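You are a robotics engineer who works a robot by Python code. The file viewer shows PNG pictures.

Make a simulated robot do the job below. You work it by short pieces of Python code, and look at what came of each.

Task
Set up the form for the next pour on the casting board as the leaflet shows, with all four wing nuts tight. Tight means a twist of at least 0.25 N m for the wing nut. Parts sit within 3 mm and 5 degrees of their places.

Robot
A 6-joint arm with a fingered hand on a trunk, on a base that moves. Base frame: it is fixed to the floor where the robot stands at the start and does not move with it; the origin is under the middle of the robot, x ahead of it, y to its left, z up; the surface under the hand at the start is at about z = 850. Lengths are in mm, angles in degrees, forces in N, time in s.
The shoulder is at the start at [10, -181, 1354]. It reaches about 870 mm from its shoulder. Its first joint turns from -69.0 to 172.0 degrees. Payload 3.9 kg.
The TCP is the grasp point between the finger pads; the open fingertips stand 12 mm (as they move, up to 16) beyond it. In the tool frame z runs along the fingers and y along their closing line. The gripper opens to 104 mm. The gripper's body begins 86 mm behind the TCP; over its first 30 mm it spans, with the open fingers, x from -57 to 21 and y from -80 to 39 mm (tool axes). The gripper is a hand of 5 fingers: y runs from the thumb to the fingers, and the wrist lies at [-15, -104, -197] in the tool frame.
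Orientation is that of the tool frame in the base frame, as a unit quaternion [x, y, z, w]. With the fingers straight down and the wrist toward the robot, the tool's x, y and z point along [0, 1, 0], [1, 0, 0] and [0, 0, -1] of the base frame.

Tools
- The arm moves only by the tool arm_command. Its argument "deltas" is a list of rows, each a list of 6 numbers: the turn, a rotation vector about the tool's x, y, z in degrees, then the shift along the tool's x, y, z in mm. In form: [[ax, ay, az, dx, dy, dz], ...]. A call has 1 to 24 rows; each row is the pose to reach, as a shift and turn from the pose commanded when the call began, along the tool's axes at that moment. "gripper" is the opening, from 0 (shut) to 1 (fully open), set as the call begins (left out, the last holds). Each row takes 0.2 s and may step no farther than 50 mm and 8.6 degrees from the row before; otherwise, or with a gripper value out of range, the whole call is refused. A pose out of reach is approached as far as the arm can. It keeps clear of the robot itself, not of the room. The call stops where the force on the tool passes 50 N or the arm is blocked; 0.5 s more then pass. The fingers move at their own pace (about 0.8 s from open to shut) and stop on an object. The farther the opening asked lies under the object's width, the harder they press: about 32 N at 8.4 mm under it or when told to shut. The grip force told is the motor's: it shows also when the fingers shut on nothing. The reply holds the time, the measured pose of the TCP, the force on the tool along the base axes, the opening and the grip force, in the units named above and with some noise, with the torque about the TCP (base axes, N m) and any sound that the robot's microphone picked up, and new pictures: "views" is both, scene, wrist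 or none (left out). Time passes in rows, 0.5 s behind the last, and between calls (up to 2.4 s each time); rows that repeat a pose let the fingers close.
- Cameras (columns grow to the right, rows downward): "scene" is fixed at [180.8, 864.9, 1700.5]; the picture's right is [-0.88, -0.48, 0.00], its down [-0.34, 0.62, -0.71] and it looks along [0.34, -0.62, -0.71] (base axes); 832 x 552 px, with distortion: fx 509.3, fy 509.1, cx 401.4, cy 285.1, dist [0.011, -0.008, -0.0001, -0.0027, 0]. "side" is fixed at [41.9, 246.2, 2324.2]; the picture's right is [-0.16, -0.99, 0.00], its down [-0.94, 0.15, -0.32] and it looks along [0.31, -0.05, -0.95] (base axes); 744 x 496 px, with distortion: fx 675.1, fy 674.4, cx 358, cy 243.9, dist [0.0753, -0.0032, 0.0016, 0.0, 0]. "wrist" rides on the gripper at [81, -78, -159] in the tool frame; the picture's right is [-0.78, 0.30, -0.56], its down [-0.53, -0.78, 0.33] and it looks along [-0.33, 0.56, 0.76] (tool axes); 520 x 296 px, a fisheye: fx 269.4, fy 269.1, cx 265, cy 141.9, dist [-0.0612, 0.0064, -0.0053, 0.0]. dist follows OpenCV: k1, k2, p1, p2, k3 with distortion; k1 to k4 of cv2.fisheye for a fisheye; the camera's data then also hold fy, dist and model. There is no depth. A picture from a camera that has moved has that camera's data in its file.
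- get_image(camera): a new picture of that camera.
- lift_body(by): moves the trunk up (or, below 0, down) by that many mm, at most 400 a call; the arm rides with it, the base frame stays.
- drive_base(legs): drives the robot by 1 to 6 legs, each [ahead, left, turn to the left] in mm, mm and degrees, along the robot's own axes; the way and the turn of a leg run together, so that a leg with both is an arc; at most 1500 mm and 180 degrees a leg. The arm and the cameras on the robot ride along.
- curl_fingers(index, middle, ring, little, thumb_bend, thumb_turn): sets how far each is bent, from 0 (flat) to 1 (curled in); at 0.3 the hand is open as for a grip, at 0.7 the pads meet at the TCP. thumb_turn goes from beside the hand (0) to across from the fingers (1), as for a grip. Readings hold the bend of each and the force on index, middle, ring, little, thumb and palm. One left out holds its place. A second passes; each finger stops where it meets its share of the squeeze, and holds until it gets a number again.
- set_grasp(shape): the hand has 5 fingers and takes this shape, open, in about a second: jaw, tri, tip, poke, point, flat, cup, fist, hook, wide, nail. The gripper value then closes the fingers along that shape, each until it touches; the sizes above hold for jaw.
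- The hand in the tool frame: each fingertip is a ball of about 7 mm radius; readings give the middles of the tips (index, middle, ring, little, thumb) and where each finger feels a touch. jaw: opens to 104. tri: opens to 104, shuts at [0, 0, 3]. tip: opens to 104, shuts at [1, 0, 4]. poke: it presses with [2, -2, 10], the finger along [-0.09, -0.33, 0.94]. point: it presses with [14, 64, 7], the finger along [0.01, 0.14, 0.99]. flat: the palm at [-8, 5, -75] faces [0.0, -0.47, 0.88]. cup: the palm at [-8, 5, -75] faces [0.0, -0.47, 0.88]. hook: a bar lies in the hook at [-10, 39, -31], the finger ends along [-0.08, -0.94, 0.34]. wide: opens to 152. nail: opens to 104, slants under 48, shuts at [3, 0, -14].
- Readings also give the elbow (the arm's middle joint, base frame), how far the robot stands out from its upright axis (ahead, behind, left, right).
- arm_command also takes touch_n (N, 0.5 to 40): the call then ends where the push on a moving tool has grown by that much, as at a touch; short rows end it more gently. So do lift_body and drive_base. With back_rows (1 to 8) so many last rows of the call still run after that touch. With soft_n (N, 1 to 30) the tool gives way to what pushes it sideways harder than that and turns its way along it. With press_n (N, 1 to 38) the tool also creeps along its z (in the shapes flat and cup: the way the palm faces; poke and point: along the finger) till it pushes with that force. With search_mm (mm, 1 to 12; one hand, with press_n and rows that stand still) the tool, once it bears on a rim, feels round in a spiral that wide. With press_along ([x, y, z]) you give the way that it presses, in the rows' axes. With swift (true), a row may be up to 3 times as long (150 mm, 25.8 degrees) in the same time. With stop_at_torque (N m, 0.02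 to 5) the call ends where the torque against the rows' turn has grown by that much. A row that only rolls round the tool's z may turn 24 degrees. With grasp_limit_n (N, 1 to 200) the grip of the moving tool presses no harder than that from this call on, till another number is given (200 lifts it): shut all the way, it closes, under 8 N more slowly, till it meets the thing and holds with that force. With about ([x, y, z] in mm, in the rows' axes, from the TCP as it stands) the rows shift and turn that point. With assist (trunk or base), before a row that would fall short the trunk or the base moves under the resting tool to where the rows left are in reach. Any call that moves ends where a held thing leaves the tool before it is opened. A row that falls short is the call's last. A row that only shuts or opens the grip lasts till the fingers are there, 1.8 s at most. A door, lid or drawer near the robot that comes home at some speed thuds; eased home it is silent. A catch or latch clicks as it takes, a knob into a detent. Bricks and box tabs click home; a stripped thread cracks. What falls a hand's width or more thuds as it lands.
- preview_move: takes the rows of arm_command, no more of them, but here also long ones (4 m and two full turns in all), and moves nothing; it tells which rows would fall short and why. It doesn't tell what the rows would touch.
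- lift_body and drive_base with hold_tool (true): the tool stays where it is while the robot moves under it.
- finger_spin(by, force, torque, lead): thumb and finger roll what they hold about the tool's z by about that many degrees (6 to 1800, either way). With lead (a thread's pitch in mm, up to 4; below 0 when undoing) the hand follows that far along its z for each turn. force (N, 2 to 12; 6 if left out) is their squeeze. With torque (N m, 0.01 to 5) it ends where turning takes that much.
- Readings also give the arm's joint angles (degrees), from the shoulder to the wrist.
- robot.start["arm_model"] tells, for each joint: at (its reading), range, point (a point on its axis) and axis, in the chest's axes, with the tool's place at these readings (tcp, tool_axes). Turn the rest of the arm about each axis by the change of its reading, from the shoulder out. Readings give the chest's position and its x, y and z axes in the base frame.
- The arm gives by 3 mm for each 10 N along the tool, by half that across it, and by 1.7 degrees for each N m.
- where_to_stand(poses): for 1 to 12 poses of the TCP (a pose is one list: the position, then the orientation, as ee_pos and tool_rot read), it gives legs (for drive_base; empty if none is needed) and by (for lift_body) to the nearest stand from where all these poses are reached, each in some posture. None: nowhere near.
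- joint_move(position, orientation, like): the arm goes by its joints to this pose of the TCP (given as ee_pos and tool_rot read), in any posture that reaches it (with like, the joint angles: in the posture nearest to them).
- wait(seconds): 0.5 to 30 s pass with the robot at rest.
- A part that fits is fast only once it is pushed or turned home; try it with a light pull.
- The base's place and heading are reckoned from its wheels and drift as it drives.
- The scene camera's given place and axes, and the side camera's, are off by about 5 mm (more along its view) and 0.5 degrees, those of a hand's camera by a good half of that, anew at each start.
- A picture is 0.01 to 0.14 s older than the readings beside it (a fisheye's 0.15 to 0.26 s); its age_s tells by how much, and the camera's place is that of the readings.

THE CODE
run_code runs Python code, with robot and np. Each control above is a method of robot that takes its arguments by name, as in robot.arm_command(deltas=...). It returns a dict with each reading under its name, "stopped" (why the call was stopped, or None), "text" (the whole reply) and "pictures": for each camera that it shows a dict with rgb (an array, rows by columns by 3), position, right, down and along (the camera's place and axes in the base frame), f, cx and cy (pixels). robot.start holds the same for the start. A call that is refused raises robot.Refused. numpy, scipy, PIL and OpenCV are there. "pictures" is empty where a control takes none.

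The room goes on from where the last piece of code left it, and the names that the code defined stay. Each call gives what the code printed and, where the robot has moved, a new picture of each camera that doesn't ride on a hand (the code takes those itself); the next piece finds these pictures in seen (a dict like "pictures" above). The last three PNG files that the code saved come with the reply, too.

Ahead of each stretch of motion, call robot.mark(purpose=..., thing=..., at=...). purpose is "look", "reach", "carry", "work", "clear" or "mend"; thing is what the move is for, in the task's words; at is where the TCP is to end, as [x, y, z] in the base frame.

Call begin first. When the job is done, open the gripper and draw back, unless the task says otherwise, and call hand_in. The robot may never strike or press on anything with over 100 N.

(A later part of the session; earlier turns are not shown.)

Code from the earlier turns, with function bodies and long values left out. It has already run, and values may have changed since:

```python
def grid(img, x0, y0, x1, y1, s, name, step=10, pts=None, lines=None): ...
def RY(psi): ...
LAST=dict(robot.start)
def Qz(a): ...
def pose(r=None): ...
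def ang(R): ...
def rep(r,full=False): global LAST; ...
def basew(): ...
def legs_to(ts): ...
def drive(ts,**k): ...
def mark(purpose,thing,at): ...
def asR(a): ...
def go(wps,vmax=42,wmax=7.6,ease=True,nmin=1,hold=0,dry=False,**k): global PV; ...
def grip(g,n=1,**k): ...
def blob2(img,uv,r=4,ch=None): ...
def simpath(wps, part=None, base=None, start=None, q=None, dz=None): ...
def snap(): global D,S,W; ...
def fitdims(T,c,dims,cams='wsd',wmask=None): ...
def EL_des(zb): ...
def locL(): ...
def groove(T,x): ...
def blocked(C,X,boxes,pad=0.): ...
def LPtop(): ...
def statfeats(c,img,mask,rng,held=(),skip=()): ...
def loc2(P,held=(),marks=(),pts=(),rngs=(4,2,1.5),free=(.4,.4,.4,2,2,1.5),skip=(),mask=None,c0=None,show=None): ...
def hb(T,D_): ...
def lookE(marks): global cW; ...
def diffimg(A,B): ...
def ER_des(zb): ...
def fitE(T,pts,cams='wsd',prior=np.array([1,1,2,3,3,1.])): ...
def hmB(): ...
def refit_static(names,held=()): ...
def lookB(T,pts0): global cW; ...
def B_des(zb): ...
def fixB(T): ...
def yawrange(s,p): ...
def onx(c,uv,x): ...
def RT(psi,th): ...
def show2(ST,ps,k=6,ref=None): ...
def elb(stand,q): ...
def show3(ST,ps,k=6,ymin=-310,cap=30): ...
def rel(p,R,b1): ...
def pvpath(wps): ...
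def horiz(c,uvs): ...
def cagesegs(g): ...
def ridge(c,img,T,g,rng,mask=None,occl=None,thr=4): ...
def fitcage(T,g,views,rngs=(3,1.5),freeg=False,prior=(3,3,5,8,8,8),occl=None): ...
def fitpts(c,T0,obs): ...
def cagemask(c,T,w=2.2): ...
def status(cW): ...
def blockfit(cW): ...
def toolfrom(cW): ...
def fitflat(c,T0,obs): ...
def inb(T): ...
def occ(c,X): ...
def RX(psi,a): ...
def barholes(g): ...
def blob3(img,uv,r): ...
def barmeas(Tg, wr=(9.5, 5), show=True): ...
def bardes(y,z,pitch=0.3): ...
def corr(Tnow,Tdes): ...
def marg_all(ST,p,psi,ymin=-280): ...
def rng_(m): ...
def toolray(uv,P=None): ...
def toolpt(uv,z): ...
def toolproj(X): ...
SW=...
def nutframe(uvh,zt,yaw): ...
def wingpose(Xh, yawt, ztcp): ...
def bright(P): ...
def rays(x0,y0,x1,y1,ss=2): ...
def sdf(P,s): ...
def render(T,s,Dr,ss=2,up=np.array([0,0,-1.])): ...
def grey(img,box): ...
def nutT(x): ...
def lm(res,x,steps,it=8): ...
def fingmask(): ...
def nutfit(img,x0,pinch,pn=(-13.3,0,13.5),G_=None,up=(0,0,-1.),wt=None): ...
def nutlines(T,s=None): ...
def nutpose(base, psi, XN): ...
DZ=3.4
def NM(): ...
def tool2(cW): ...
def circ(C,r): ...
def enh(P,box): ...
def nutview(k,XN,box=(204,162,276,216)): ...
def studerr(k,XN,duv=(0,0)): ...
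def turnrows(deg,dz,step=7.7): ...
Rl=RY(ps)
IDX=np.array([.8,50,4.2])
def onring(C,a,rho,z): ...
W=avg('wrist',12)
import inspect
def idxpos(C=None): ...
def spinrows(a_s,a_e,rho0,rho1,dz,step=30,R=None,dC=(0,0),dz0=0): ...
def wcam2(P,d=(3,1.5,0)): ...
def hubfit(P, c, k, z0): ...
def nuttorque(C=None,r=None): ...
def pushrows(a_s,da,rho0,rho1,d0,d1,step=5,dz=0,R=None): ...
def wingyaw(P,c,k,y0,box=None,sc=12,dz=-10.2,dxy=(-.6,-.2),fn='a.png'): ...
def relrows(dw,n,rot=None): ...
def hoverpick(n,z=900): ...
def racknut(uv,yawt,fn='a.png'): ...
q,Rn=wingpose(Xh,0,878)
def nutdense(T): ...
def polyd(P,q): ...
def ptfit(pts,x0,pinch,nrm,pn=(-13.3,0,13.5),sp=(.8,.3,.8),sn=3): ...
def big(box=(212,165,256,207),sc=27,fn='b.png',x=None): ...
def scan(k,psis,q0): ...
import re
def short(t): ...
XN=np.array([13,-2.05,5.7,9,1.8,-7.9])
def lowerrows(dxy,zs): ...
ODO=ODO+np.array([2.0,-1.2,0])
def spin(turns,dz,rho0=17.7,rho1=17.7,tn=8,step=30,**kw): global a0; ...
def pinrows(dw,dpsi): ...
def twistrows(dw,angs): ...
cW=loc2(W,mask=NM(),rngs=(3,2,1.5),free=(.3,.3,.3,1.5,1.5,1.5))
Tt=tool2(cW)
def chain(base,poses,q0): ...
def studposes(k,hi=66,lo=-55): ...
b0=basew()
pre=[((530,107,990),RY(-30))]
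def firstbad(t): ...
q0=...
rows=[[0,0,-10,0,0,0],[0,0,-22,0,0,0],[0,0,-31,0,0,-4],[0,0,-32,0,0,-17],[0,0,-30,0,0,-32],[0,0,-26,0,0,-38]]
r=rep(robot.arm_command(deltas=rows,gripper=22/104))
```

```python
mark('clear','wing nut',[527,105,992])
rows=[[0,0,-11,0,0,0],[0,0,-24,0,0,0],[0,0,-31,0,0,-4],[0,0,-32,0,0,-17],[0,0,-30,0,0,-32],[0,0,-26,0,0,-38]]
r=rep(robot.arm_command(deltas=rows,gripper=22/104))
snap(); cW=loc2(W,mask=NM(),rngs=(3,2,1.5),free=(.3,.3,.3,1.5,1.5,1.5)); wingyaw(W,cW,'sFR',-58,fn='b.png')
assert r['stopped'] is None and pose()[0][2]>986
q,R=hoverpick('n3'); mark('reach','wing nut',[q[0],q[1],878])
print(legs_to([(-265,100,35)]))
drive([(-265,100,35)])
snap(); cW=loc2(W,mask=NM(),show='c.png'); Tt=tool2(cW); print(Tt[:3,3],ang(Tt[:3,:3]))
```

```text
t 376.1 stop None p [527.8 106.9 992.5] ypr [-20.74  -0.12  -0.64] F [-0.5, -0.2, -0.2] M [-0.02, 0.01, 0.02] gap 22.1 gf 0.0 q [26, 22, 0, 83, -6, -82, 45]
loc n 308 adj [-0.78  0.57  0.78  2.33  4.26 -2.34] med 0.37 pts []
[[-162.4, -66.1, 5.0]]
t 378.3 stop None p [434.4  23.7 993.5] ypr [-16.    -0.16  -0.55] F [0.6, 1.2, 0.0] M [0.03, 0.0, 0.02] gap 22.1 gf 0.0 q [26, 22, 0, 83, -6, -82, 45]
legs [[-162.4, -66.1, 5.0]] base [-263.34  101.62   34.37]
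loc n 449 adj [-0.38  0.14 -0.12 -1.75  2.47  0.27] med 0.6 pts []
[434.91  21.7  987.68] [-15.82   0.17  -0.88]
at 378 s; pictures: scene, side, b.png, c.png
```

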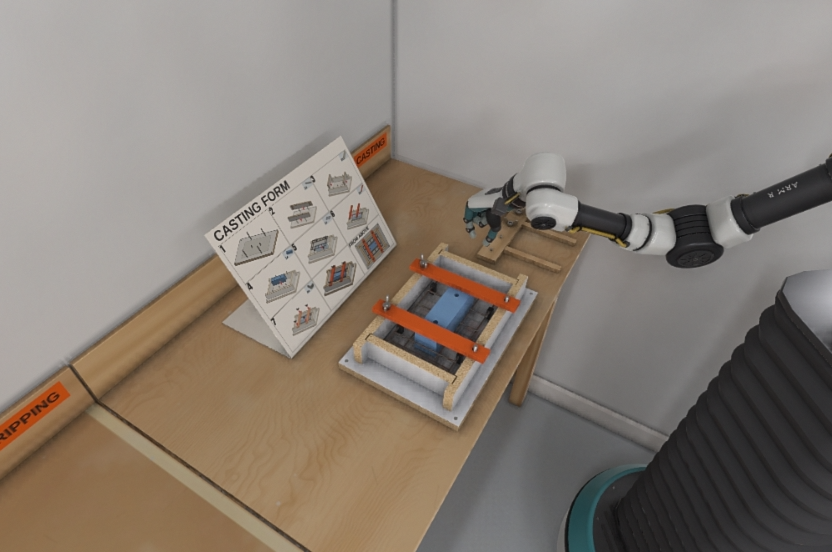

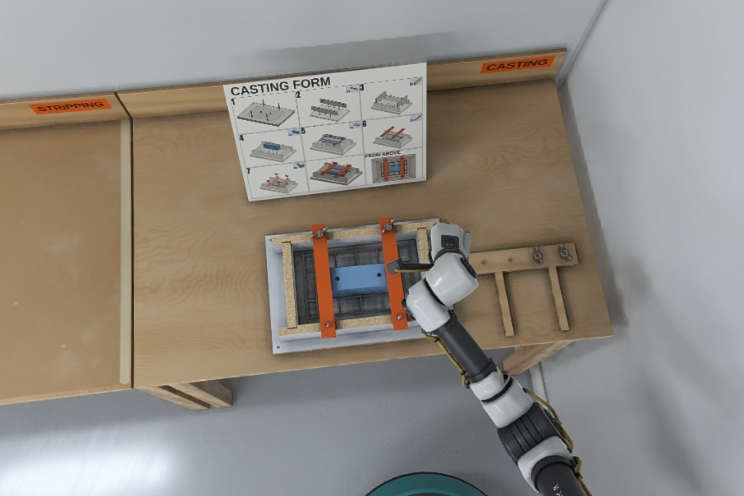

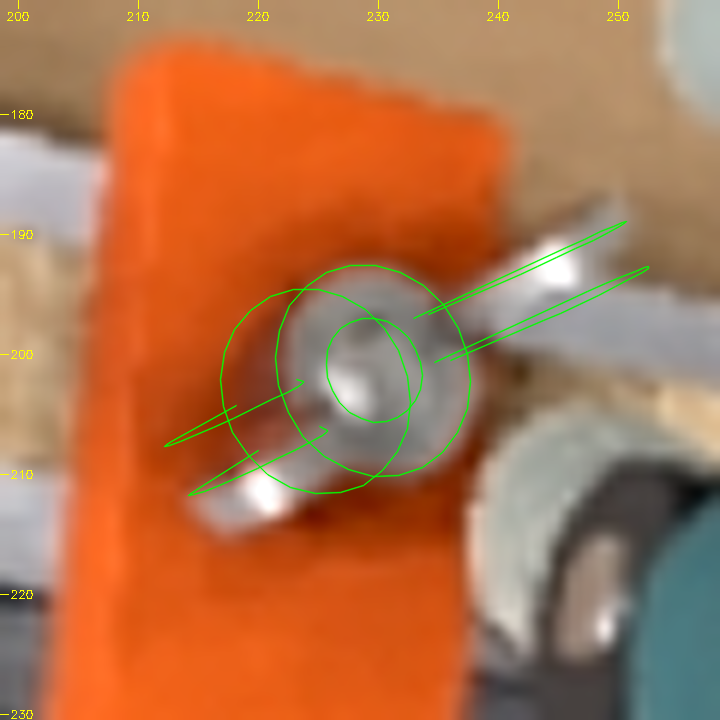

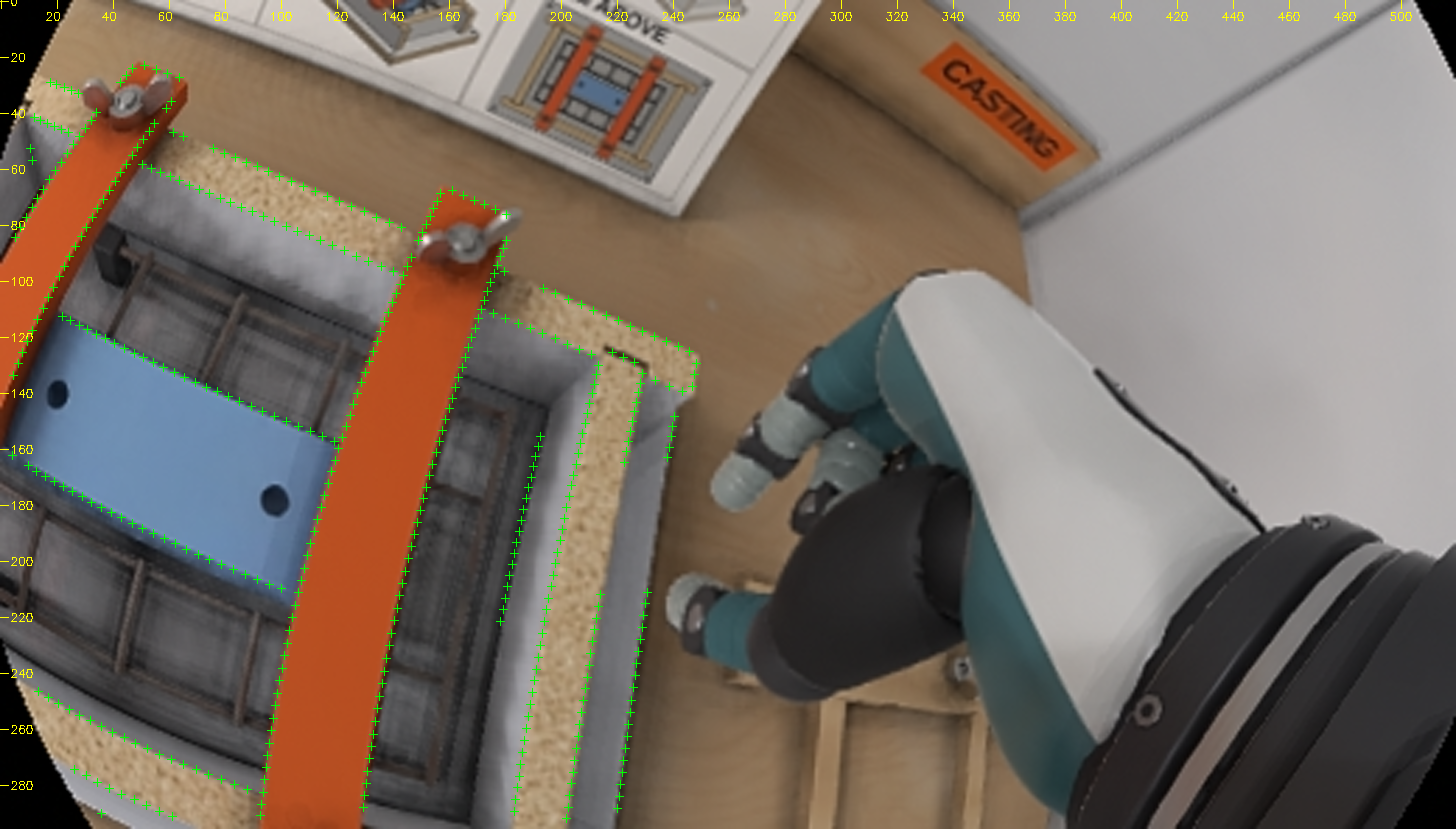

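```python
ODO=ODO+np.array([.5,-1.5,0]); W4,cW4=W,cW
wingyaw(W,cW,'sFL',-69,fn='b.png',sc=14); wingyaw(W,cW,'sFR',-52,fn='c.png',sc=14)
q,R=hoverpick('n3'); print(q)
wps=[((428,-90,985),RY(-48)),((q[0]+1,q[1]+14,930),RY(-82)),(q,R)]
simpath(wps); go(wps,hold=1)
snap(); grid(enh(W,(190,150,300,240)),190,150,300,240,11,'a.png')
```

```text
[ 417.45 -222.2   900.  ]
[431. -34. 989.] -32 True [-13, 48, 0, 78, -21, -69, 99] m 46 elbow [  52.  -82. 1094.] part-link -1
[428. -90. 985.] -48 True [-14, 52, 0, 74, -20, -74, 111] m 41 elbow [  58. -104. 1103.] part-link -1
[ 423. -149.  958.] -65 True [-14, 55, 0, 65, -19, -75, 125] m 40 elbow [  64. -118. 1112.] part-link -1
[ 418. -208.  930.] -82 True [-10, 57, 0, 51, -18, -73, 137] m 35 elbow [  79. -120. 1127.] part-link -1
[ 418. -215.  915.] -84 True [-8, 57, 0, 46, -19, -71, 139] m 33 elbow [  83. -114. 1129.] part-link -1
[ 417. -222.  900.] -86 True [-6, 56, 0, 40, -20, -68, 141] m 31 elbow [  88. -106. 1133.] part-link -1
t 381.0 stop None p [ 422.  -222.3  899.5] ypr [-86.62   0.12  -0.23] F [-0.3, -0.2, -0.1] M [0.01, 0.03, 0.01] gap 22.1 gf 0.0 q [31, 35, 0, 43, -8, -86, 101]
at 381 s; pictures: scene, side, b.png, c.png, a.png
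```

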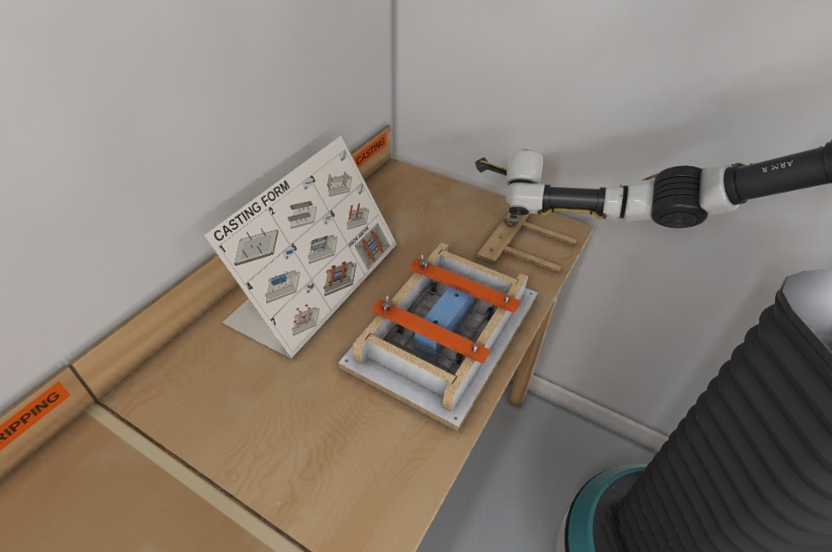

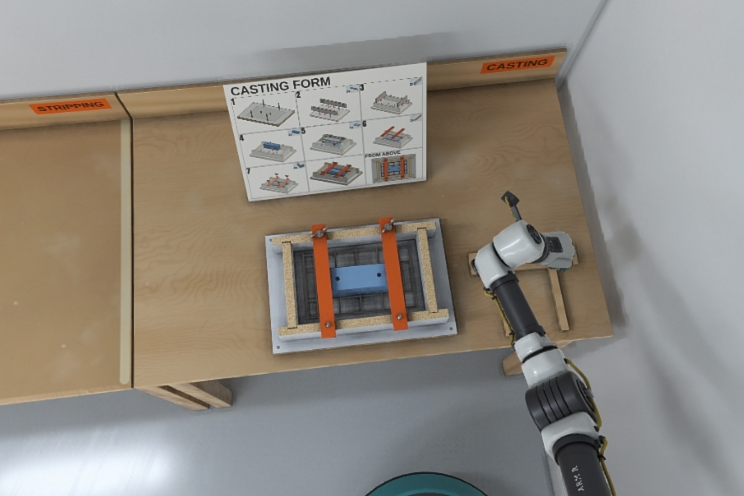

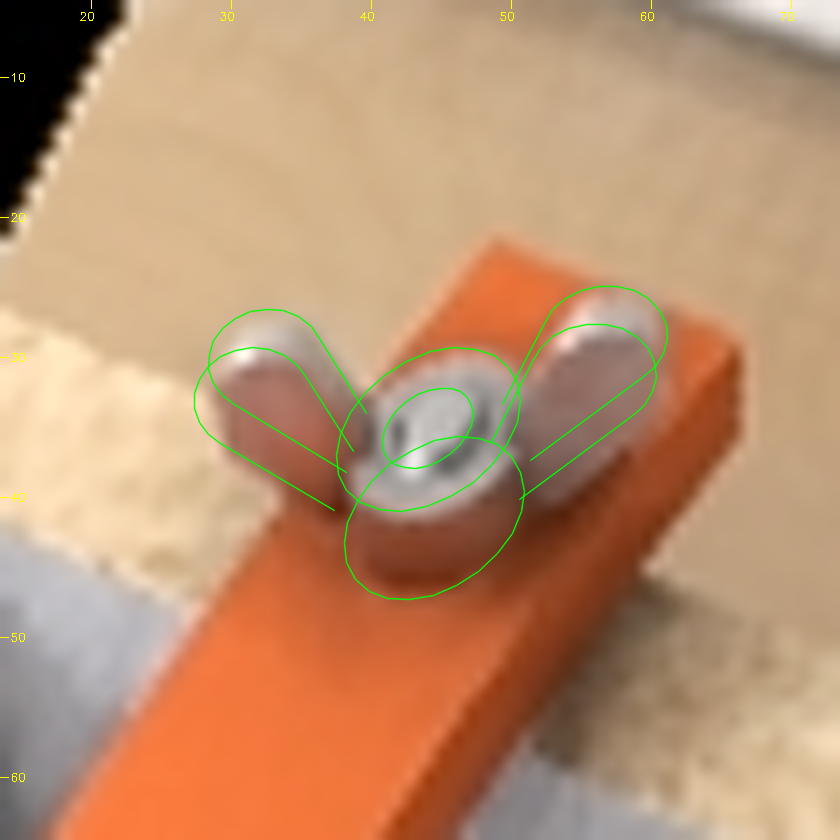

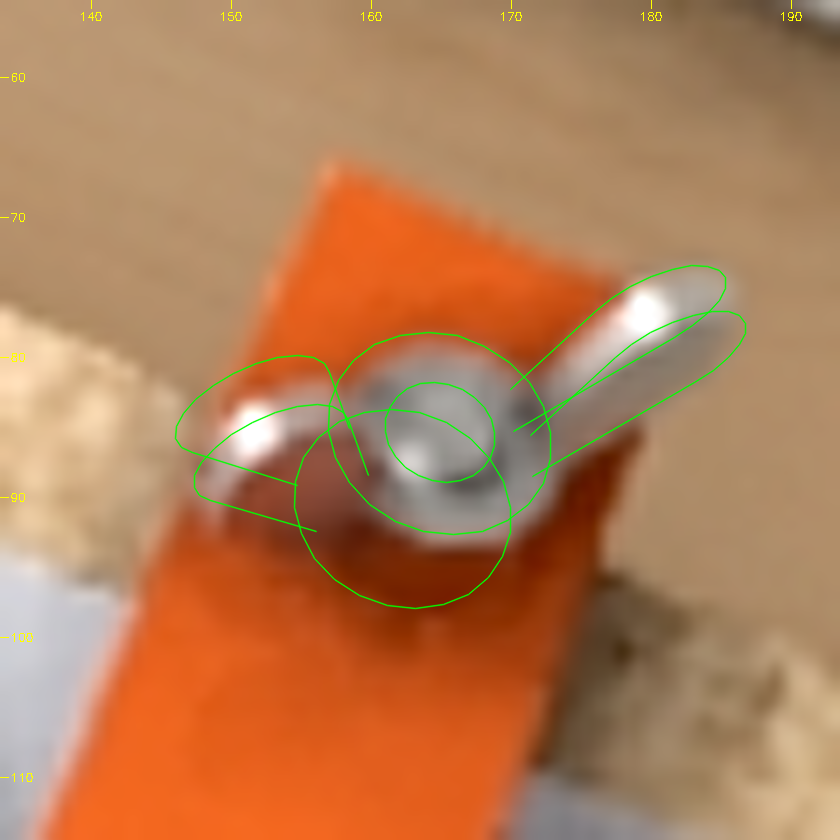

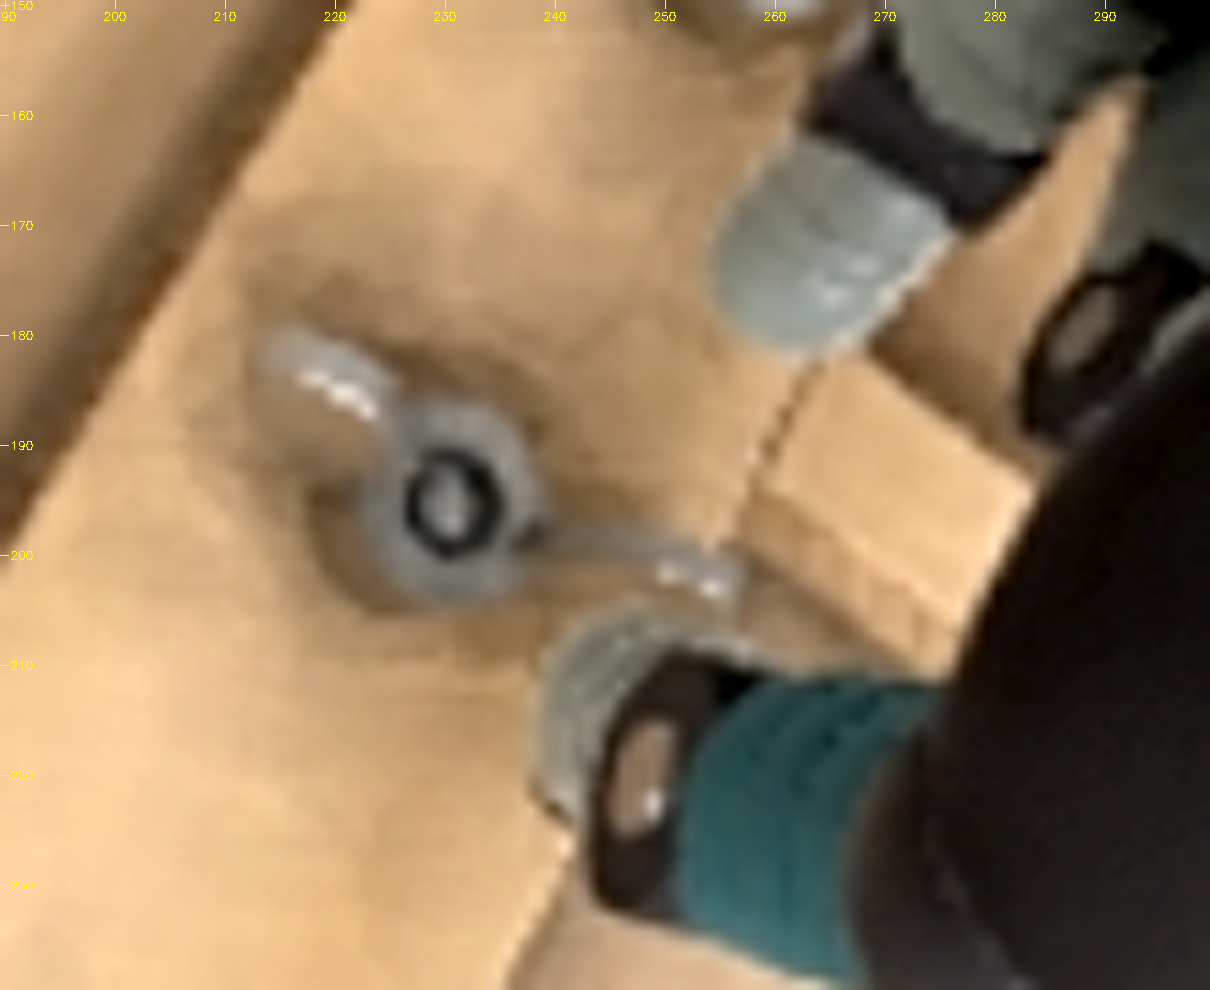

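```python
print(q0)
q0=np.array(robot.start['arm_model']['at'],float)
simpath([pose()]); b1=basew()
for k_ in ('sNR','sNL'): print(k_,chain(b1,studposes(k_),[20,20,0,85,0,-85,40]))
print('n4',chain(b1,[hoverpick('n4',878),hoverpick('n4',960)],LAST['joint angles']))
Xh=racknut((230.7,195.4),0)
```

```text
[15, 35, 0, 85, 0, -85, 40]
[ 422. -222.  900.] -87 True [32, 35, 0, 42, -7, -85, 100] m 30 elbow [  93. -102. 1136.] part-link -1
[ 422. -222.  900.] -87 True [32, 35, 0, 42, -7, -85, 100] m 30 elbow [  93. -102. 1136.] part-link -1
sNR [  13.  193. -152.   35.   77.]
sNL [  3. 204.  18.   9.  42.]
n4 [  28.  417. -201.   50.   47.]
Xh [ 8.54 -1.62 28.2 ] world [ 430.59 -220.16  871.34]
at 381 s; pictures: a.png
```

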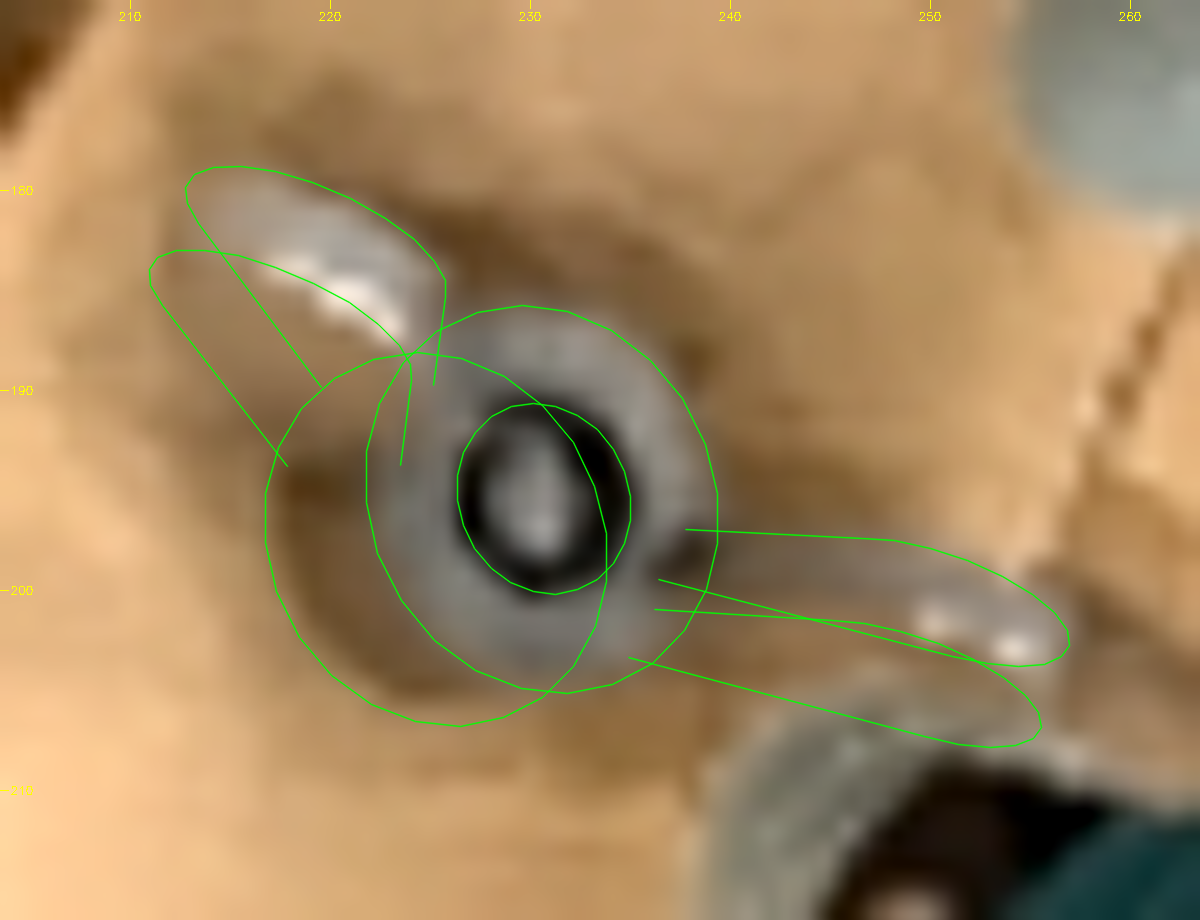

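```python
q,Rn=wingpose(Xh,-1,878); p,_=pose()
go([((q[0],q[1],890),Rn),(q,Rn)],vmax=8,hold=1)
snap(); 
grid(enh(W,(205,160,275,215)),205,160,275,215,17,'a.png',lines=[toolproj(l) for l in nutlines(nutT([13.3,-1,6.7,0,0,0]))])
```

```text
t 382.9 stop None p [ 413.8 -223.   879. ] ypr [-85.59  -0.23   0.11] F [-0.3, -0.3, -0.2] M [0.01, 0.0, -0.01] gap 22.1 gf 0.0 q [30, 34, 0, 42, -8, -84, 101]
at 383 s; pictures: scene, side, a.png
```

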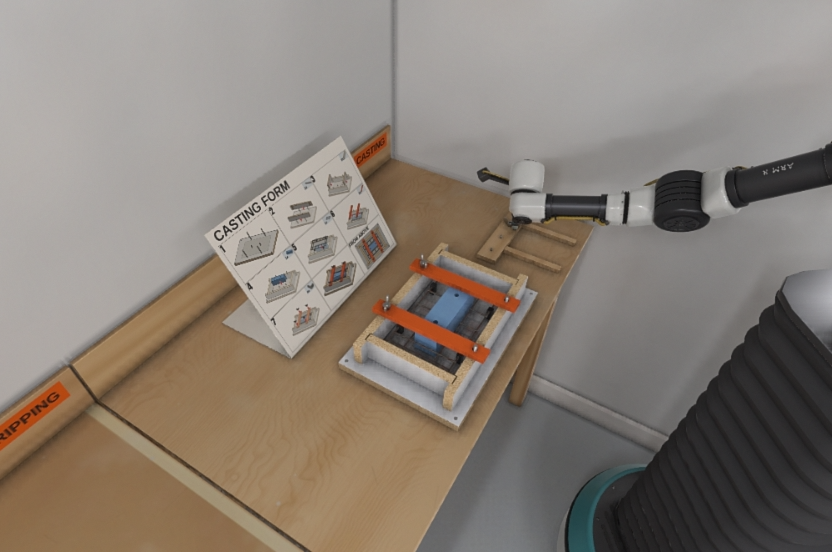

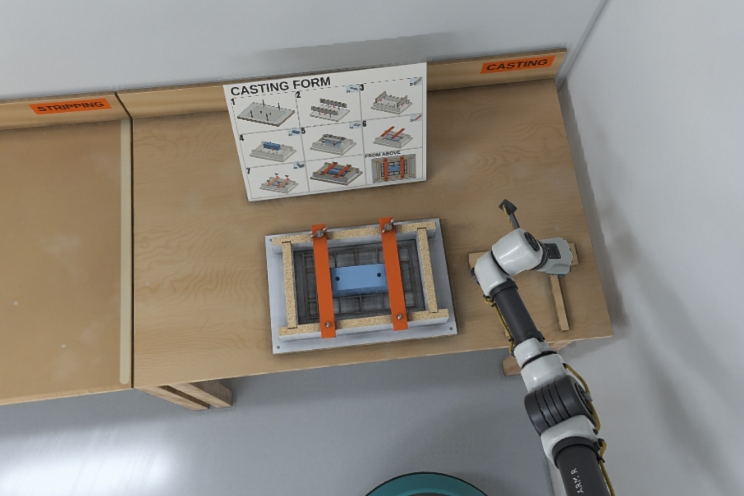

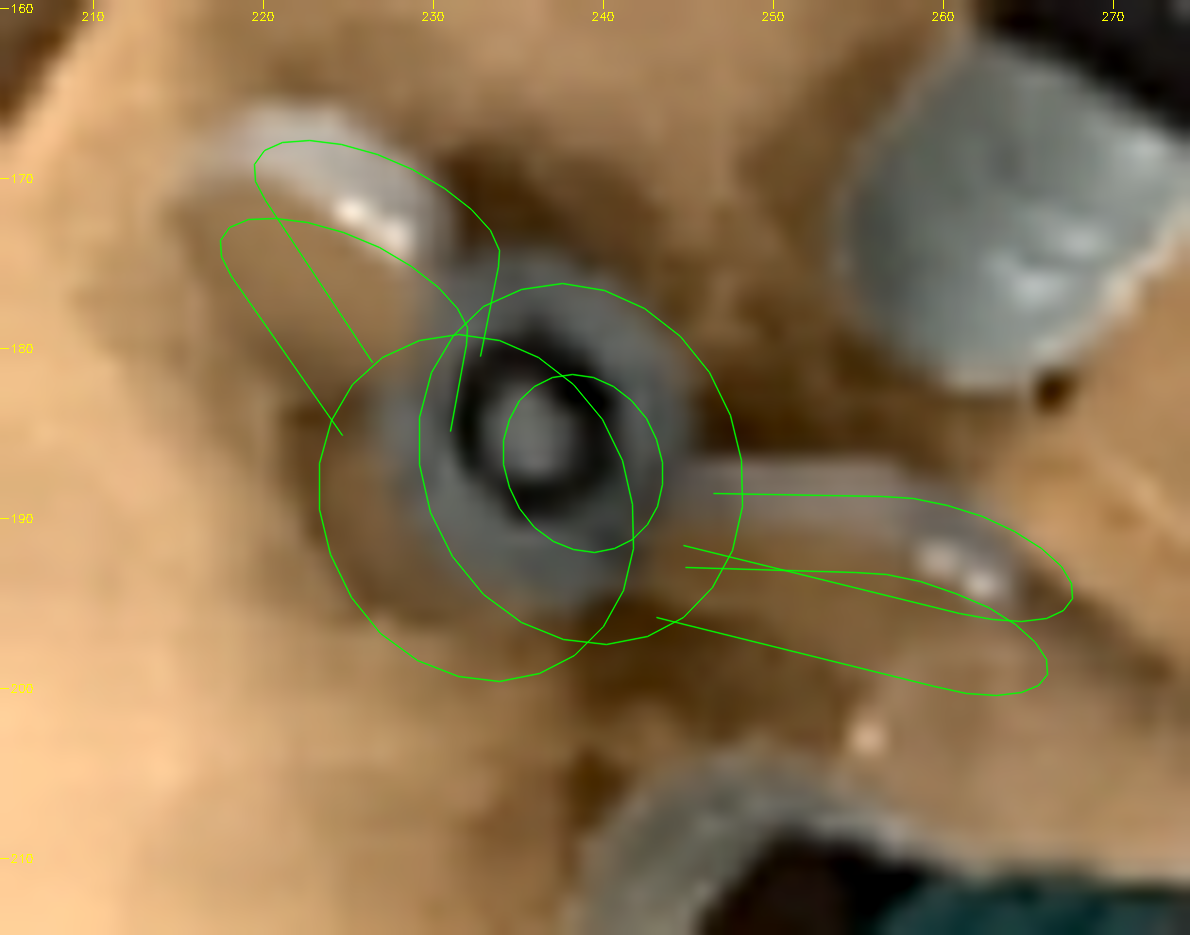

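```python
Xh=toolpt((236,184.6),7.2); print(Xh)
r=rep(robot.arm_command(deltas=[[0,0,0,float(Xh[0]-13.5),float(Xh[1]+1),.4]]))
snap(); grid(enh(W,(205,160,275,215)),205,160,275,215,17,'b.png',lines=[toolproj(l) for l in nutlines(nutT([13.3,-1,6.7,0,0,0]))])
b=blob2(W['rgb'],(238.5,186.7),7.0); print('bore',b,toolpt(b,7))
if abs(toolpt(b,7)[0]-13.3)<1.8:
    r=grip(0,4,grasp_limit_n=14); print(r.get('touch')); ff=r['finger forces']
    if min(ff[0],ff[4])>8:
        mark('carry','wing nut',SW['sNR']+[12,-4,16])
        r=rep(robot.arm_command(deltas=[[0,0,0,0,0,-z] for z in (4,11,20,30)])); print(r['fingertips'],r['finger forces'],r.get('touch'))
    snap(); big(x=XN,fn='a.png'); big(fn='c.png')
```

```text
[15.8  -0.43  7.2 ]
t 383.6 stop None p [ 417.6 -223.2  878.8] ypr [-85.59  -0.12   0.11] F [-0.8, -0.7, 0.3] M [-0.07, 0.03, 0.01] gap 22.1 gf 0.1 q [31, 34, 0, 40, -8, -83, 101]
bore [238.06 185.96] [13.95 -0.63  7.  ]
t 385.9 stop None p [ 417.4 -223.2  878.6] ypr [-85.59  -0.23   0.11] F [0.3, -0.6, -0.4] M [-0.02, -0.02, 0.03] gap 0.4 gf 14.4 q [31, 34, 0, 40, -8, -83, 101]
[[2.0, 5.3, 4.1], [-9.0, -3.1, -56.8], [-25.1, -6.3, -64.1], [-36.1, -6.1, -68.6], [-0.3, -7.5, 2.2]] [13.1, 0.1, 0.1, 0.0, 12.7, 0.1]
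[[0.9, 0.8, 3.2], None, None, None, [0.2, -2.9, 3.0]]
t 387.1 stop None p [ 416.8 -222.7  911.1] ypr [-85.59  -0.23   0.11] F [0.8, 0.2, -1.3] M [0.03, 0.03, -0.02] gap 0.3 gf 14.4 q [28, 36, 0, 49, -6, -89, 100]
[[2.0, 5.3, 4.1], [-8.9, -2.0, -58.8], [-24.6, -4.9, -64.9], [-36.9, -5.2, -69.9], [0.5, -8.2, 3.0]] [12.9, 0.1, 0.0, 0.0, 13.0, 0.0] [[0.2, 1.4, 3.8], None, None, None, [0.2, -3.2, 2.9]]
at 387 s; pictures: scene, side, b.png, a.png, c.png
```

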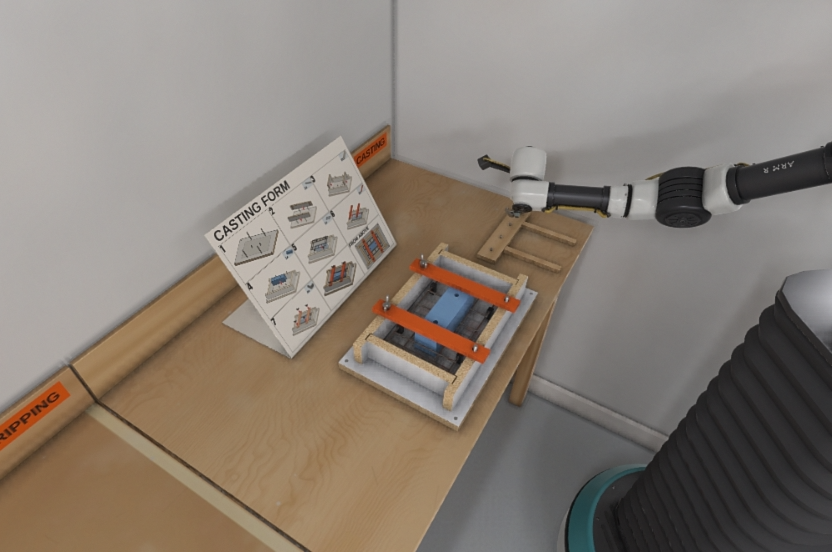

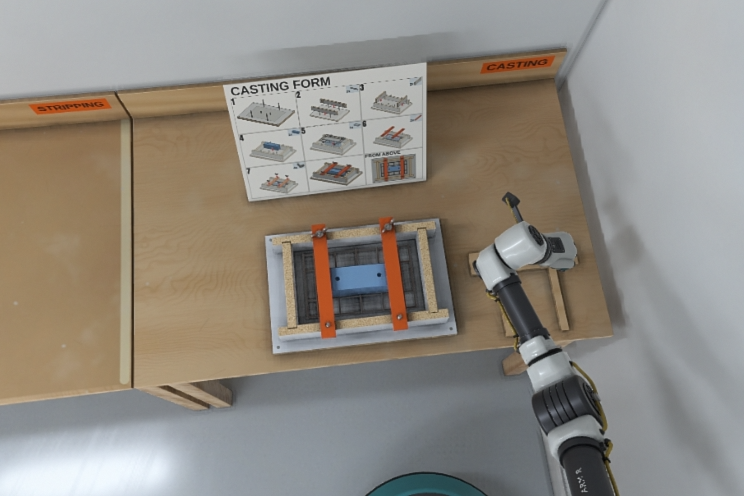

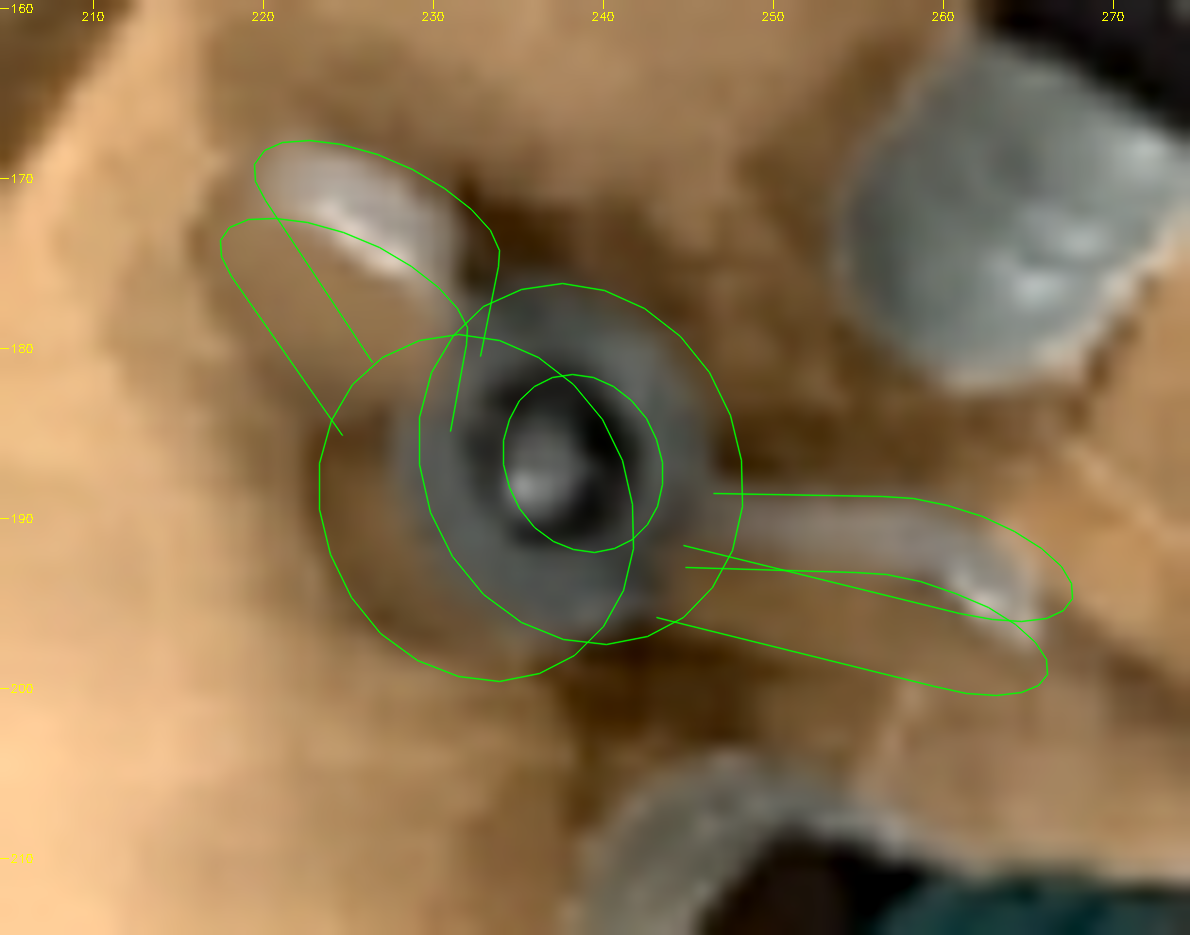

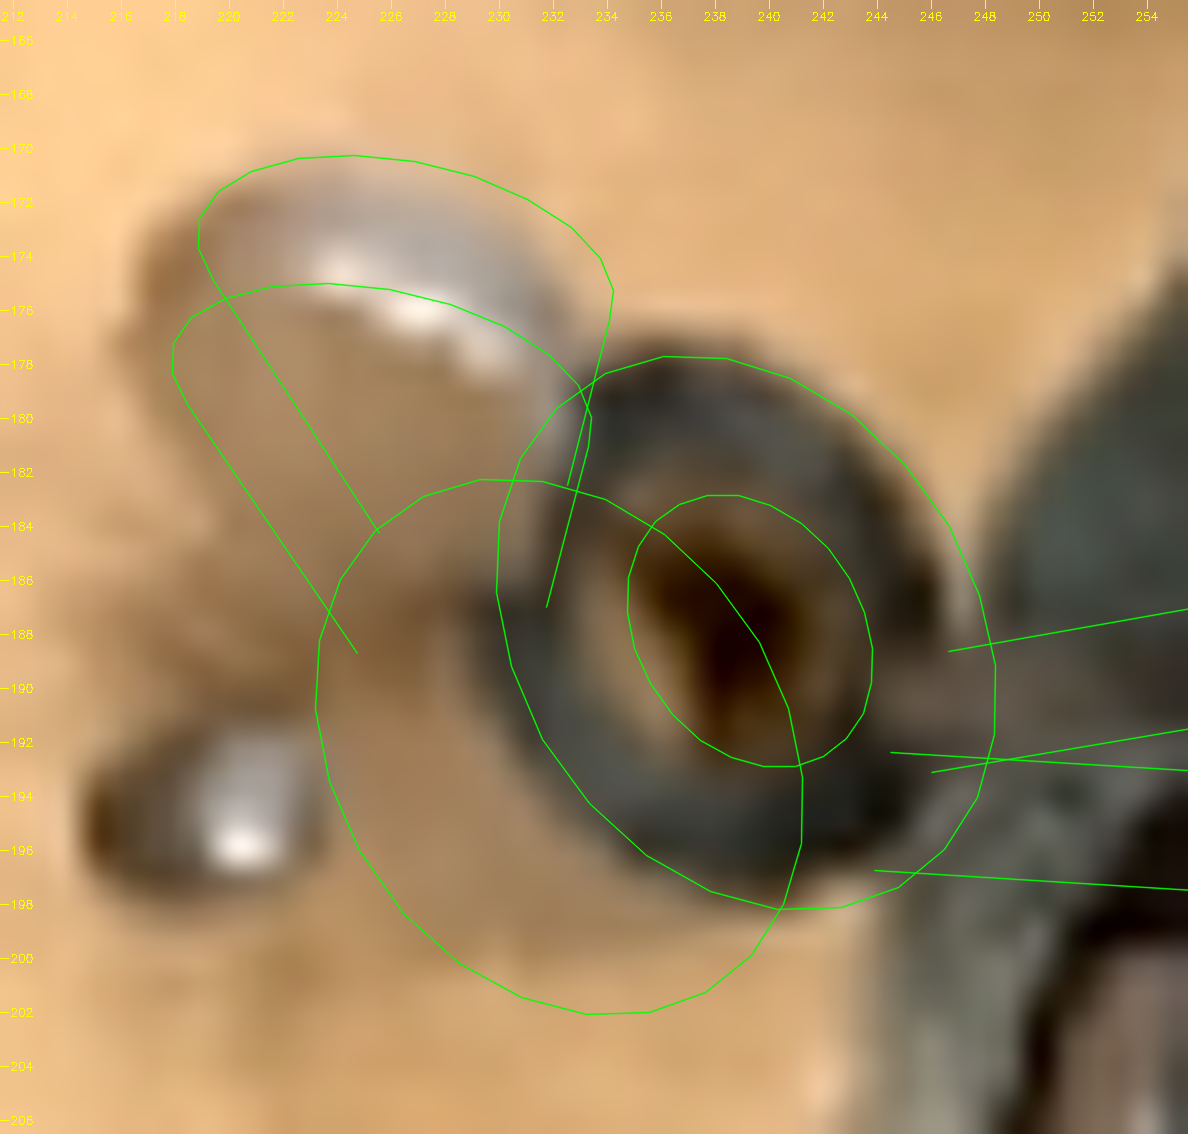

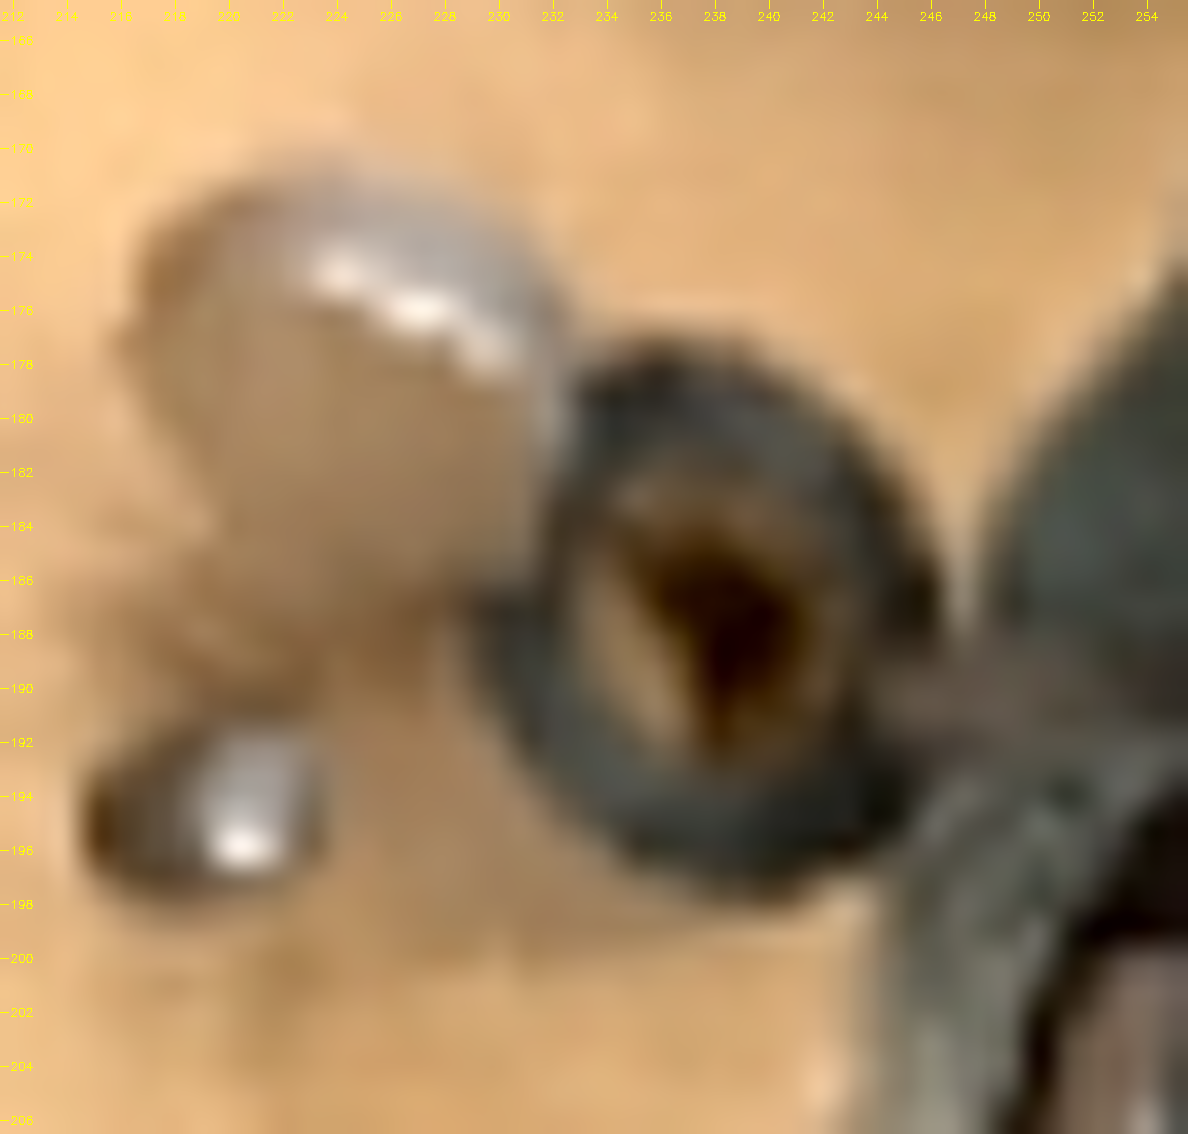

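```python
pts=dict(top=[(236.5,177),(240,177.7),(243,180),(245.3,183),(246.5,186.5),(243,197.2),(239.5,198.3),(236,197.4),(233,195.3),(230.3,191.5),(228.9,187.5)],
 bore=[(237.3,181.8),(241.5,184),(243,188.5),(239,193.6),(235,192.2),(233,188),(233.5,184)],
 base=[(232,200.1),(228,199.4)],
 wf=[(221,171.2),(224.5,170.4),(228,171.2),(231,173.5),(232.7,177)],
 wn=[(223,175),(226,176.4),(229.5,178.3),(216.4,177.5),(217.6,180.5),(219.8,184)])
x=ptfit(pts,XN,(0.5,-0.9,3.3),(1.7,13.2,1.5),sn=4); big(x=x)
XN=x.copy(); k='sNR'
hv,Rh=nutpose(SW[k]+[0,0,DZ+12],66,XN); print(hv,ang(Rh))
wps=[((416,-205,948),RY(-78)),((400,-110,985),RY(-35)),((368,20,992),RY(20)),(hv+[3,-10,10],Qz(-10)@Rh),(hv,Rh)]
simpath(wps); go(wps,wmax=8,dry=True)
C=SW[k]+[0,0,DZ-4]; e=nutpose(C,66,XN)
print(short(pvpath(wps+[e]+[(C+Qz(-a)@(e[0]-C),Qz(-a)@e[1]) for a in range(15,121,15)]+[(onring(SW[k],a,19,952)-Rl@IDX,Rl) for a in range(0,-361,-45)])))
```

```text
[14.2 -2.4  5.6  3.3  2.5 -6.9] sd [0.4 0.4 0.9 1.2 1.1 1.2] pinch [-13.7   0.3  12.9] base [14.6 -3.1 15.5] res [-0.3  0.2 -0.3 -0.3 -0.7  0.2  0.5 -0.3 -1.  -1.6 -1.3  1.3  1.7  1.6  2.7  2.5  1.1  1.1 -1.9 -0.7 -2.   0.8  1.3 -0.5 -0.   1.6 -0.2 -0.7 -0.3  1.3  2.2
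 -0.5  1.  -0.8  0.  -0.8]
[342.48 112.02 973.86] [65.86  2.44 -3.37]
[ 416. -214.  930.] -82 True [26, 37, 0, 56, -4, -92, 96] m 23 elbow [  77. -125. 1127.] part-link -1
[ 416. -205.  948.] -78 True [24, 38, 0, 63, -2, -95, 94] m 20 elbow [  71. -135. 1125.] part-link -1
[ 408. -158.  966.] -56 True [15, 39, 0, 81, 1, -93, 81] m 22 elbow [  43. -161. 1111.] part-link -1
[ 400. -110.  985.] -35 True [9, 41, 0, 93, 7, -88, 68] m 27 elbow [  27. -180. 1109.] part-link -1
[384. -45. 988.] -7 True [5, 40, 0, 102, 14, -80, 49] m 35 elbow [  13. -188. 1103.] part-link -1
[368.  20. 992.] 20 True [7, 38, 0, 105, 26, -75, 24] m 39 elbow [  13. -176. 1097.] part-link -1
[357.  61. 988.] 38 True [8, 36, 0, 106, 34, -72, 6] m 38 elbow [  13. -161. 1090.] part-link -1
[345. 102. 984.] 56 True [12, 32, 0, 104, 42, -74, -14] m 40 elbow [  19. -137. 1084.] part-link -1
[344. 107. 979.] 61 True [13, 32, 0, 102, 46, -74, -20] m 41 elbow [  23. -134. 1085.] part-link -1
[342. 112. 974.] 66 True [14, 32, 0, 100, 49, -75, -26] m 40 elbow [  27. -130. 1086.] part-link -1
21 every row is in reach
fingertips at the last pose, as now bent (base frame): [[347.0, 122.0, 968.0], [350.0, 107.0, 1030.0], [363.0, 99.0, 1037.0], [374.0, 94.0, 1043.0], [343.0, 109.0, 968.0]]
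would fall short: row 19, 20 (row 19: the arm would meet the robot's body; short by 5.0 mm and 0.0 degrees; another posture of the arm reaches the las
at 387 s; pictures: scene, side, b.png
```

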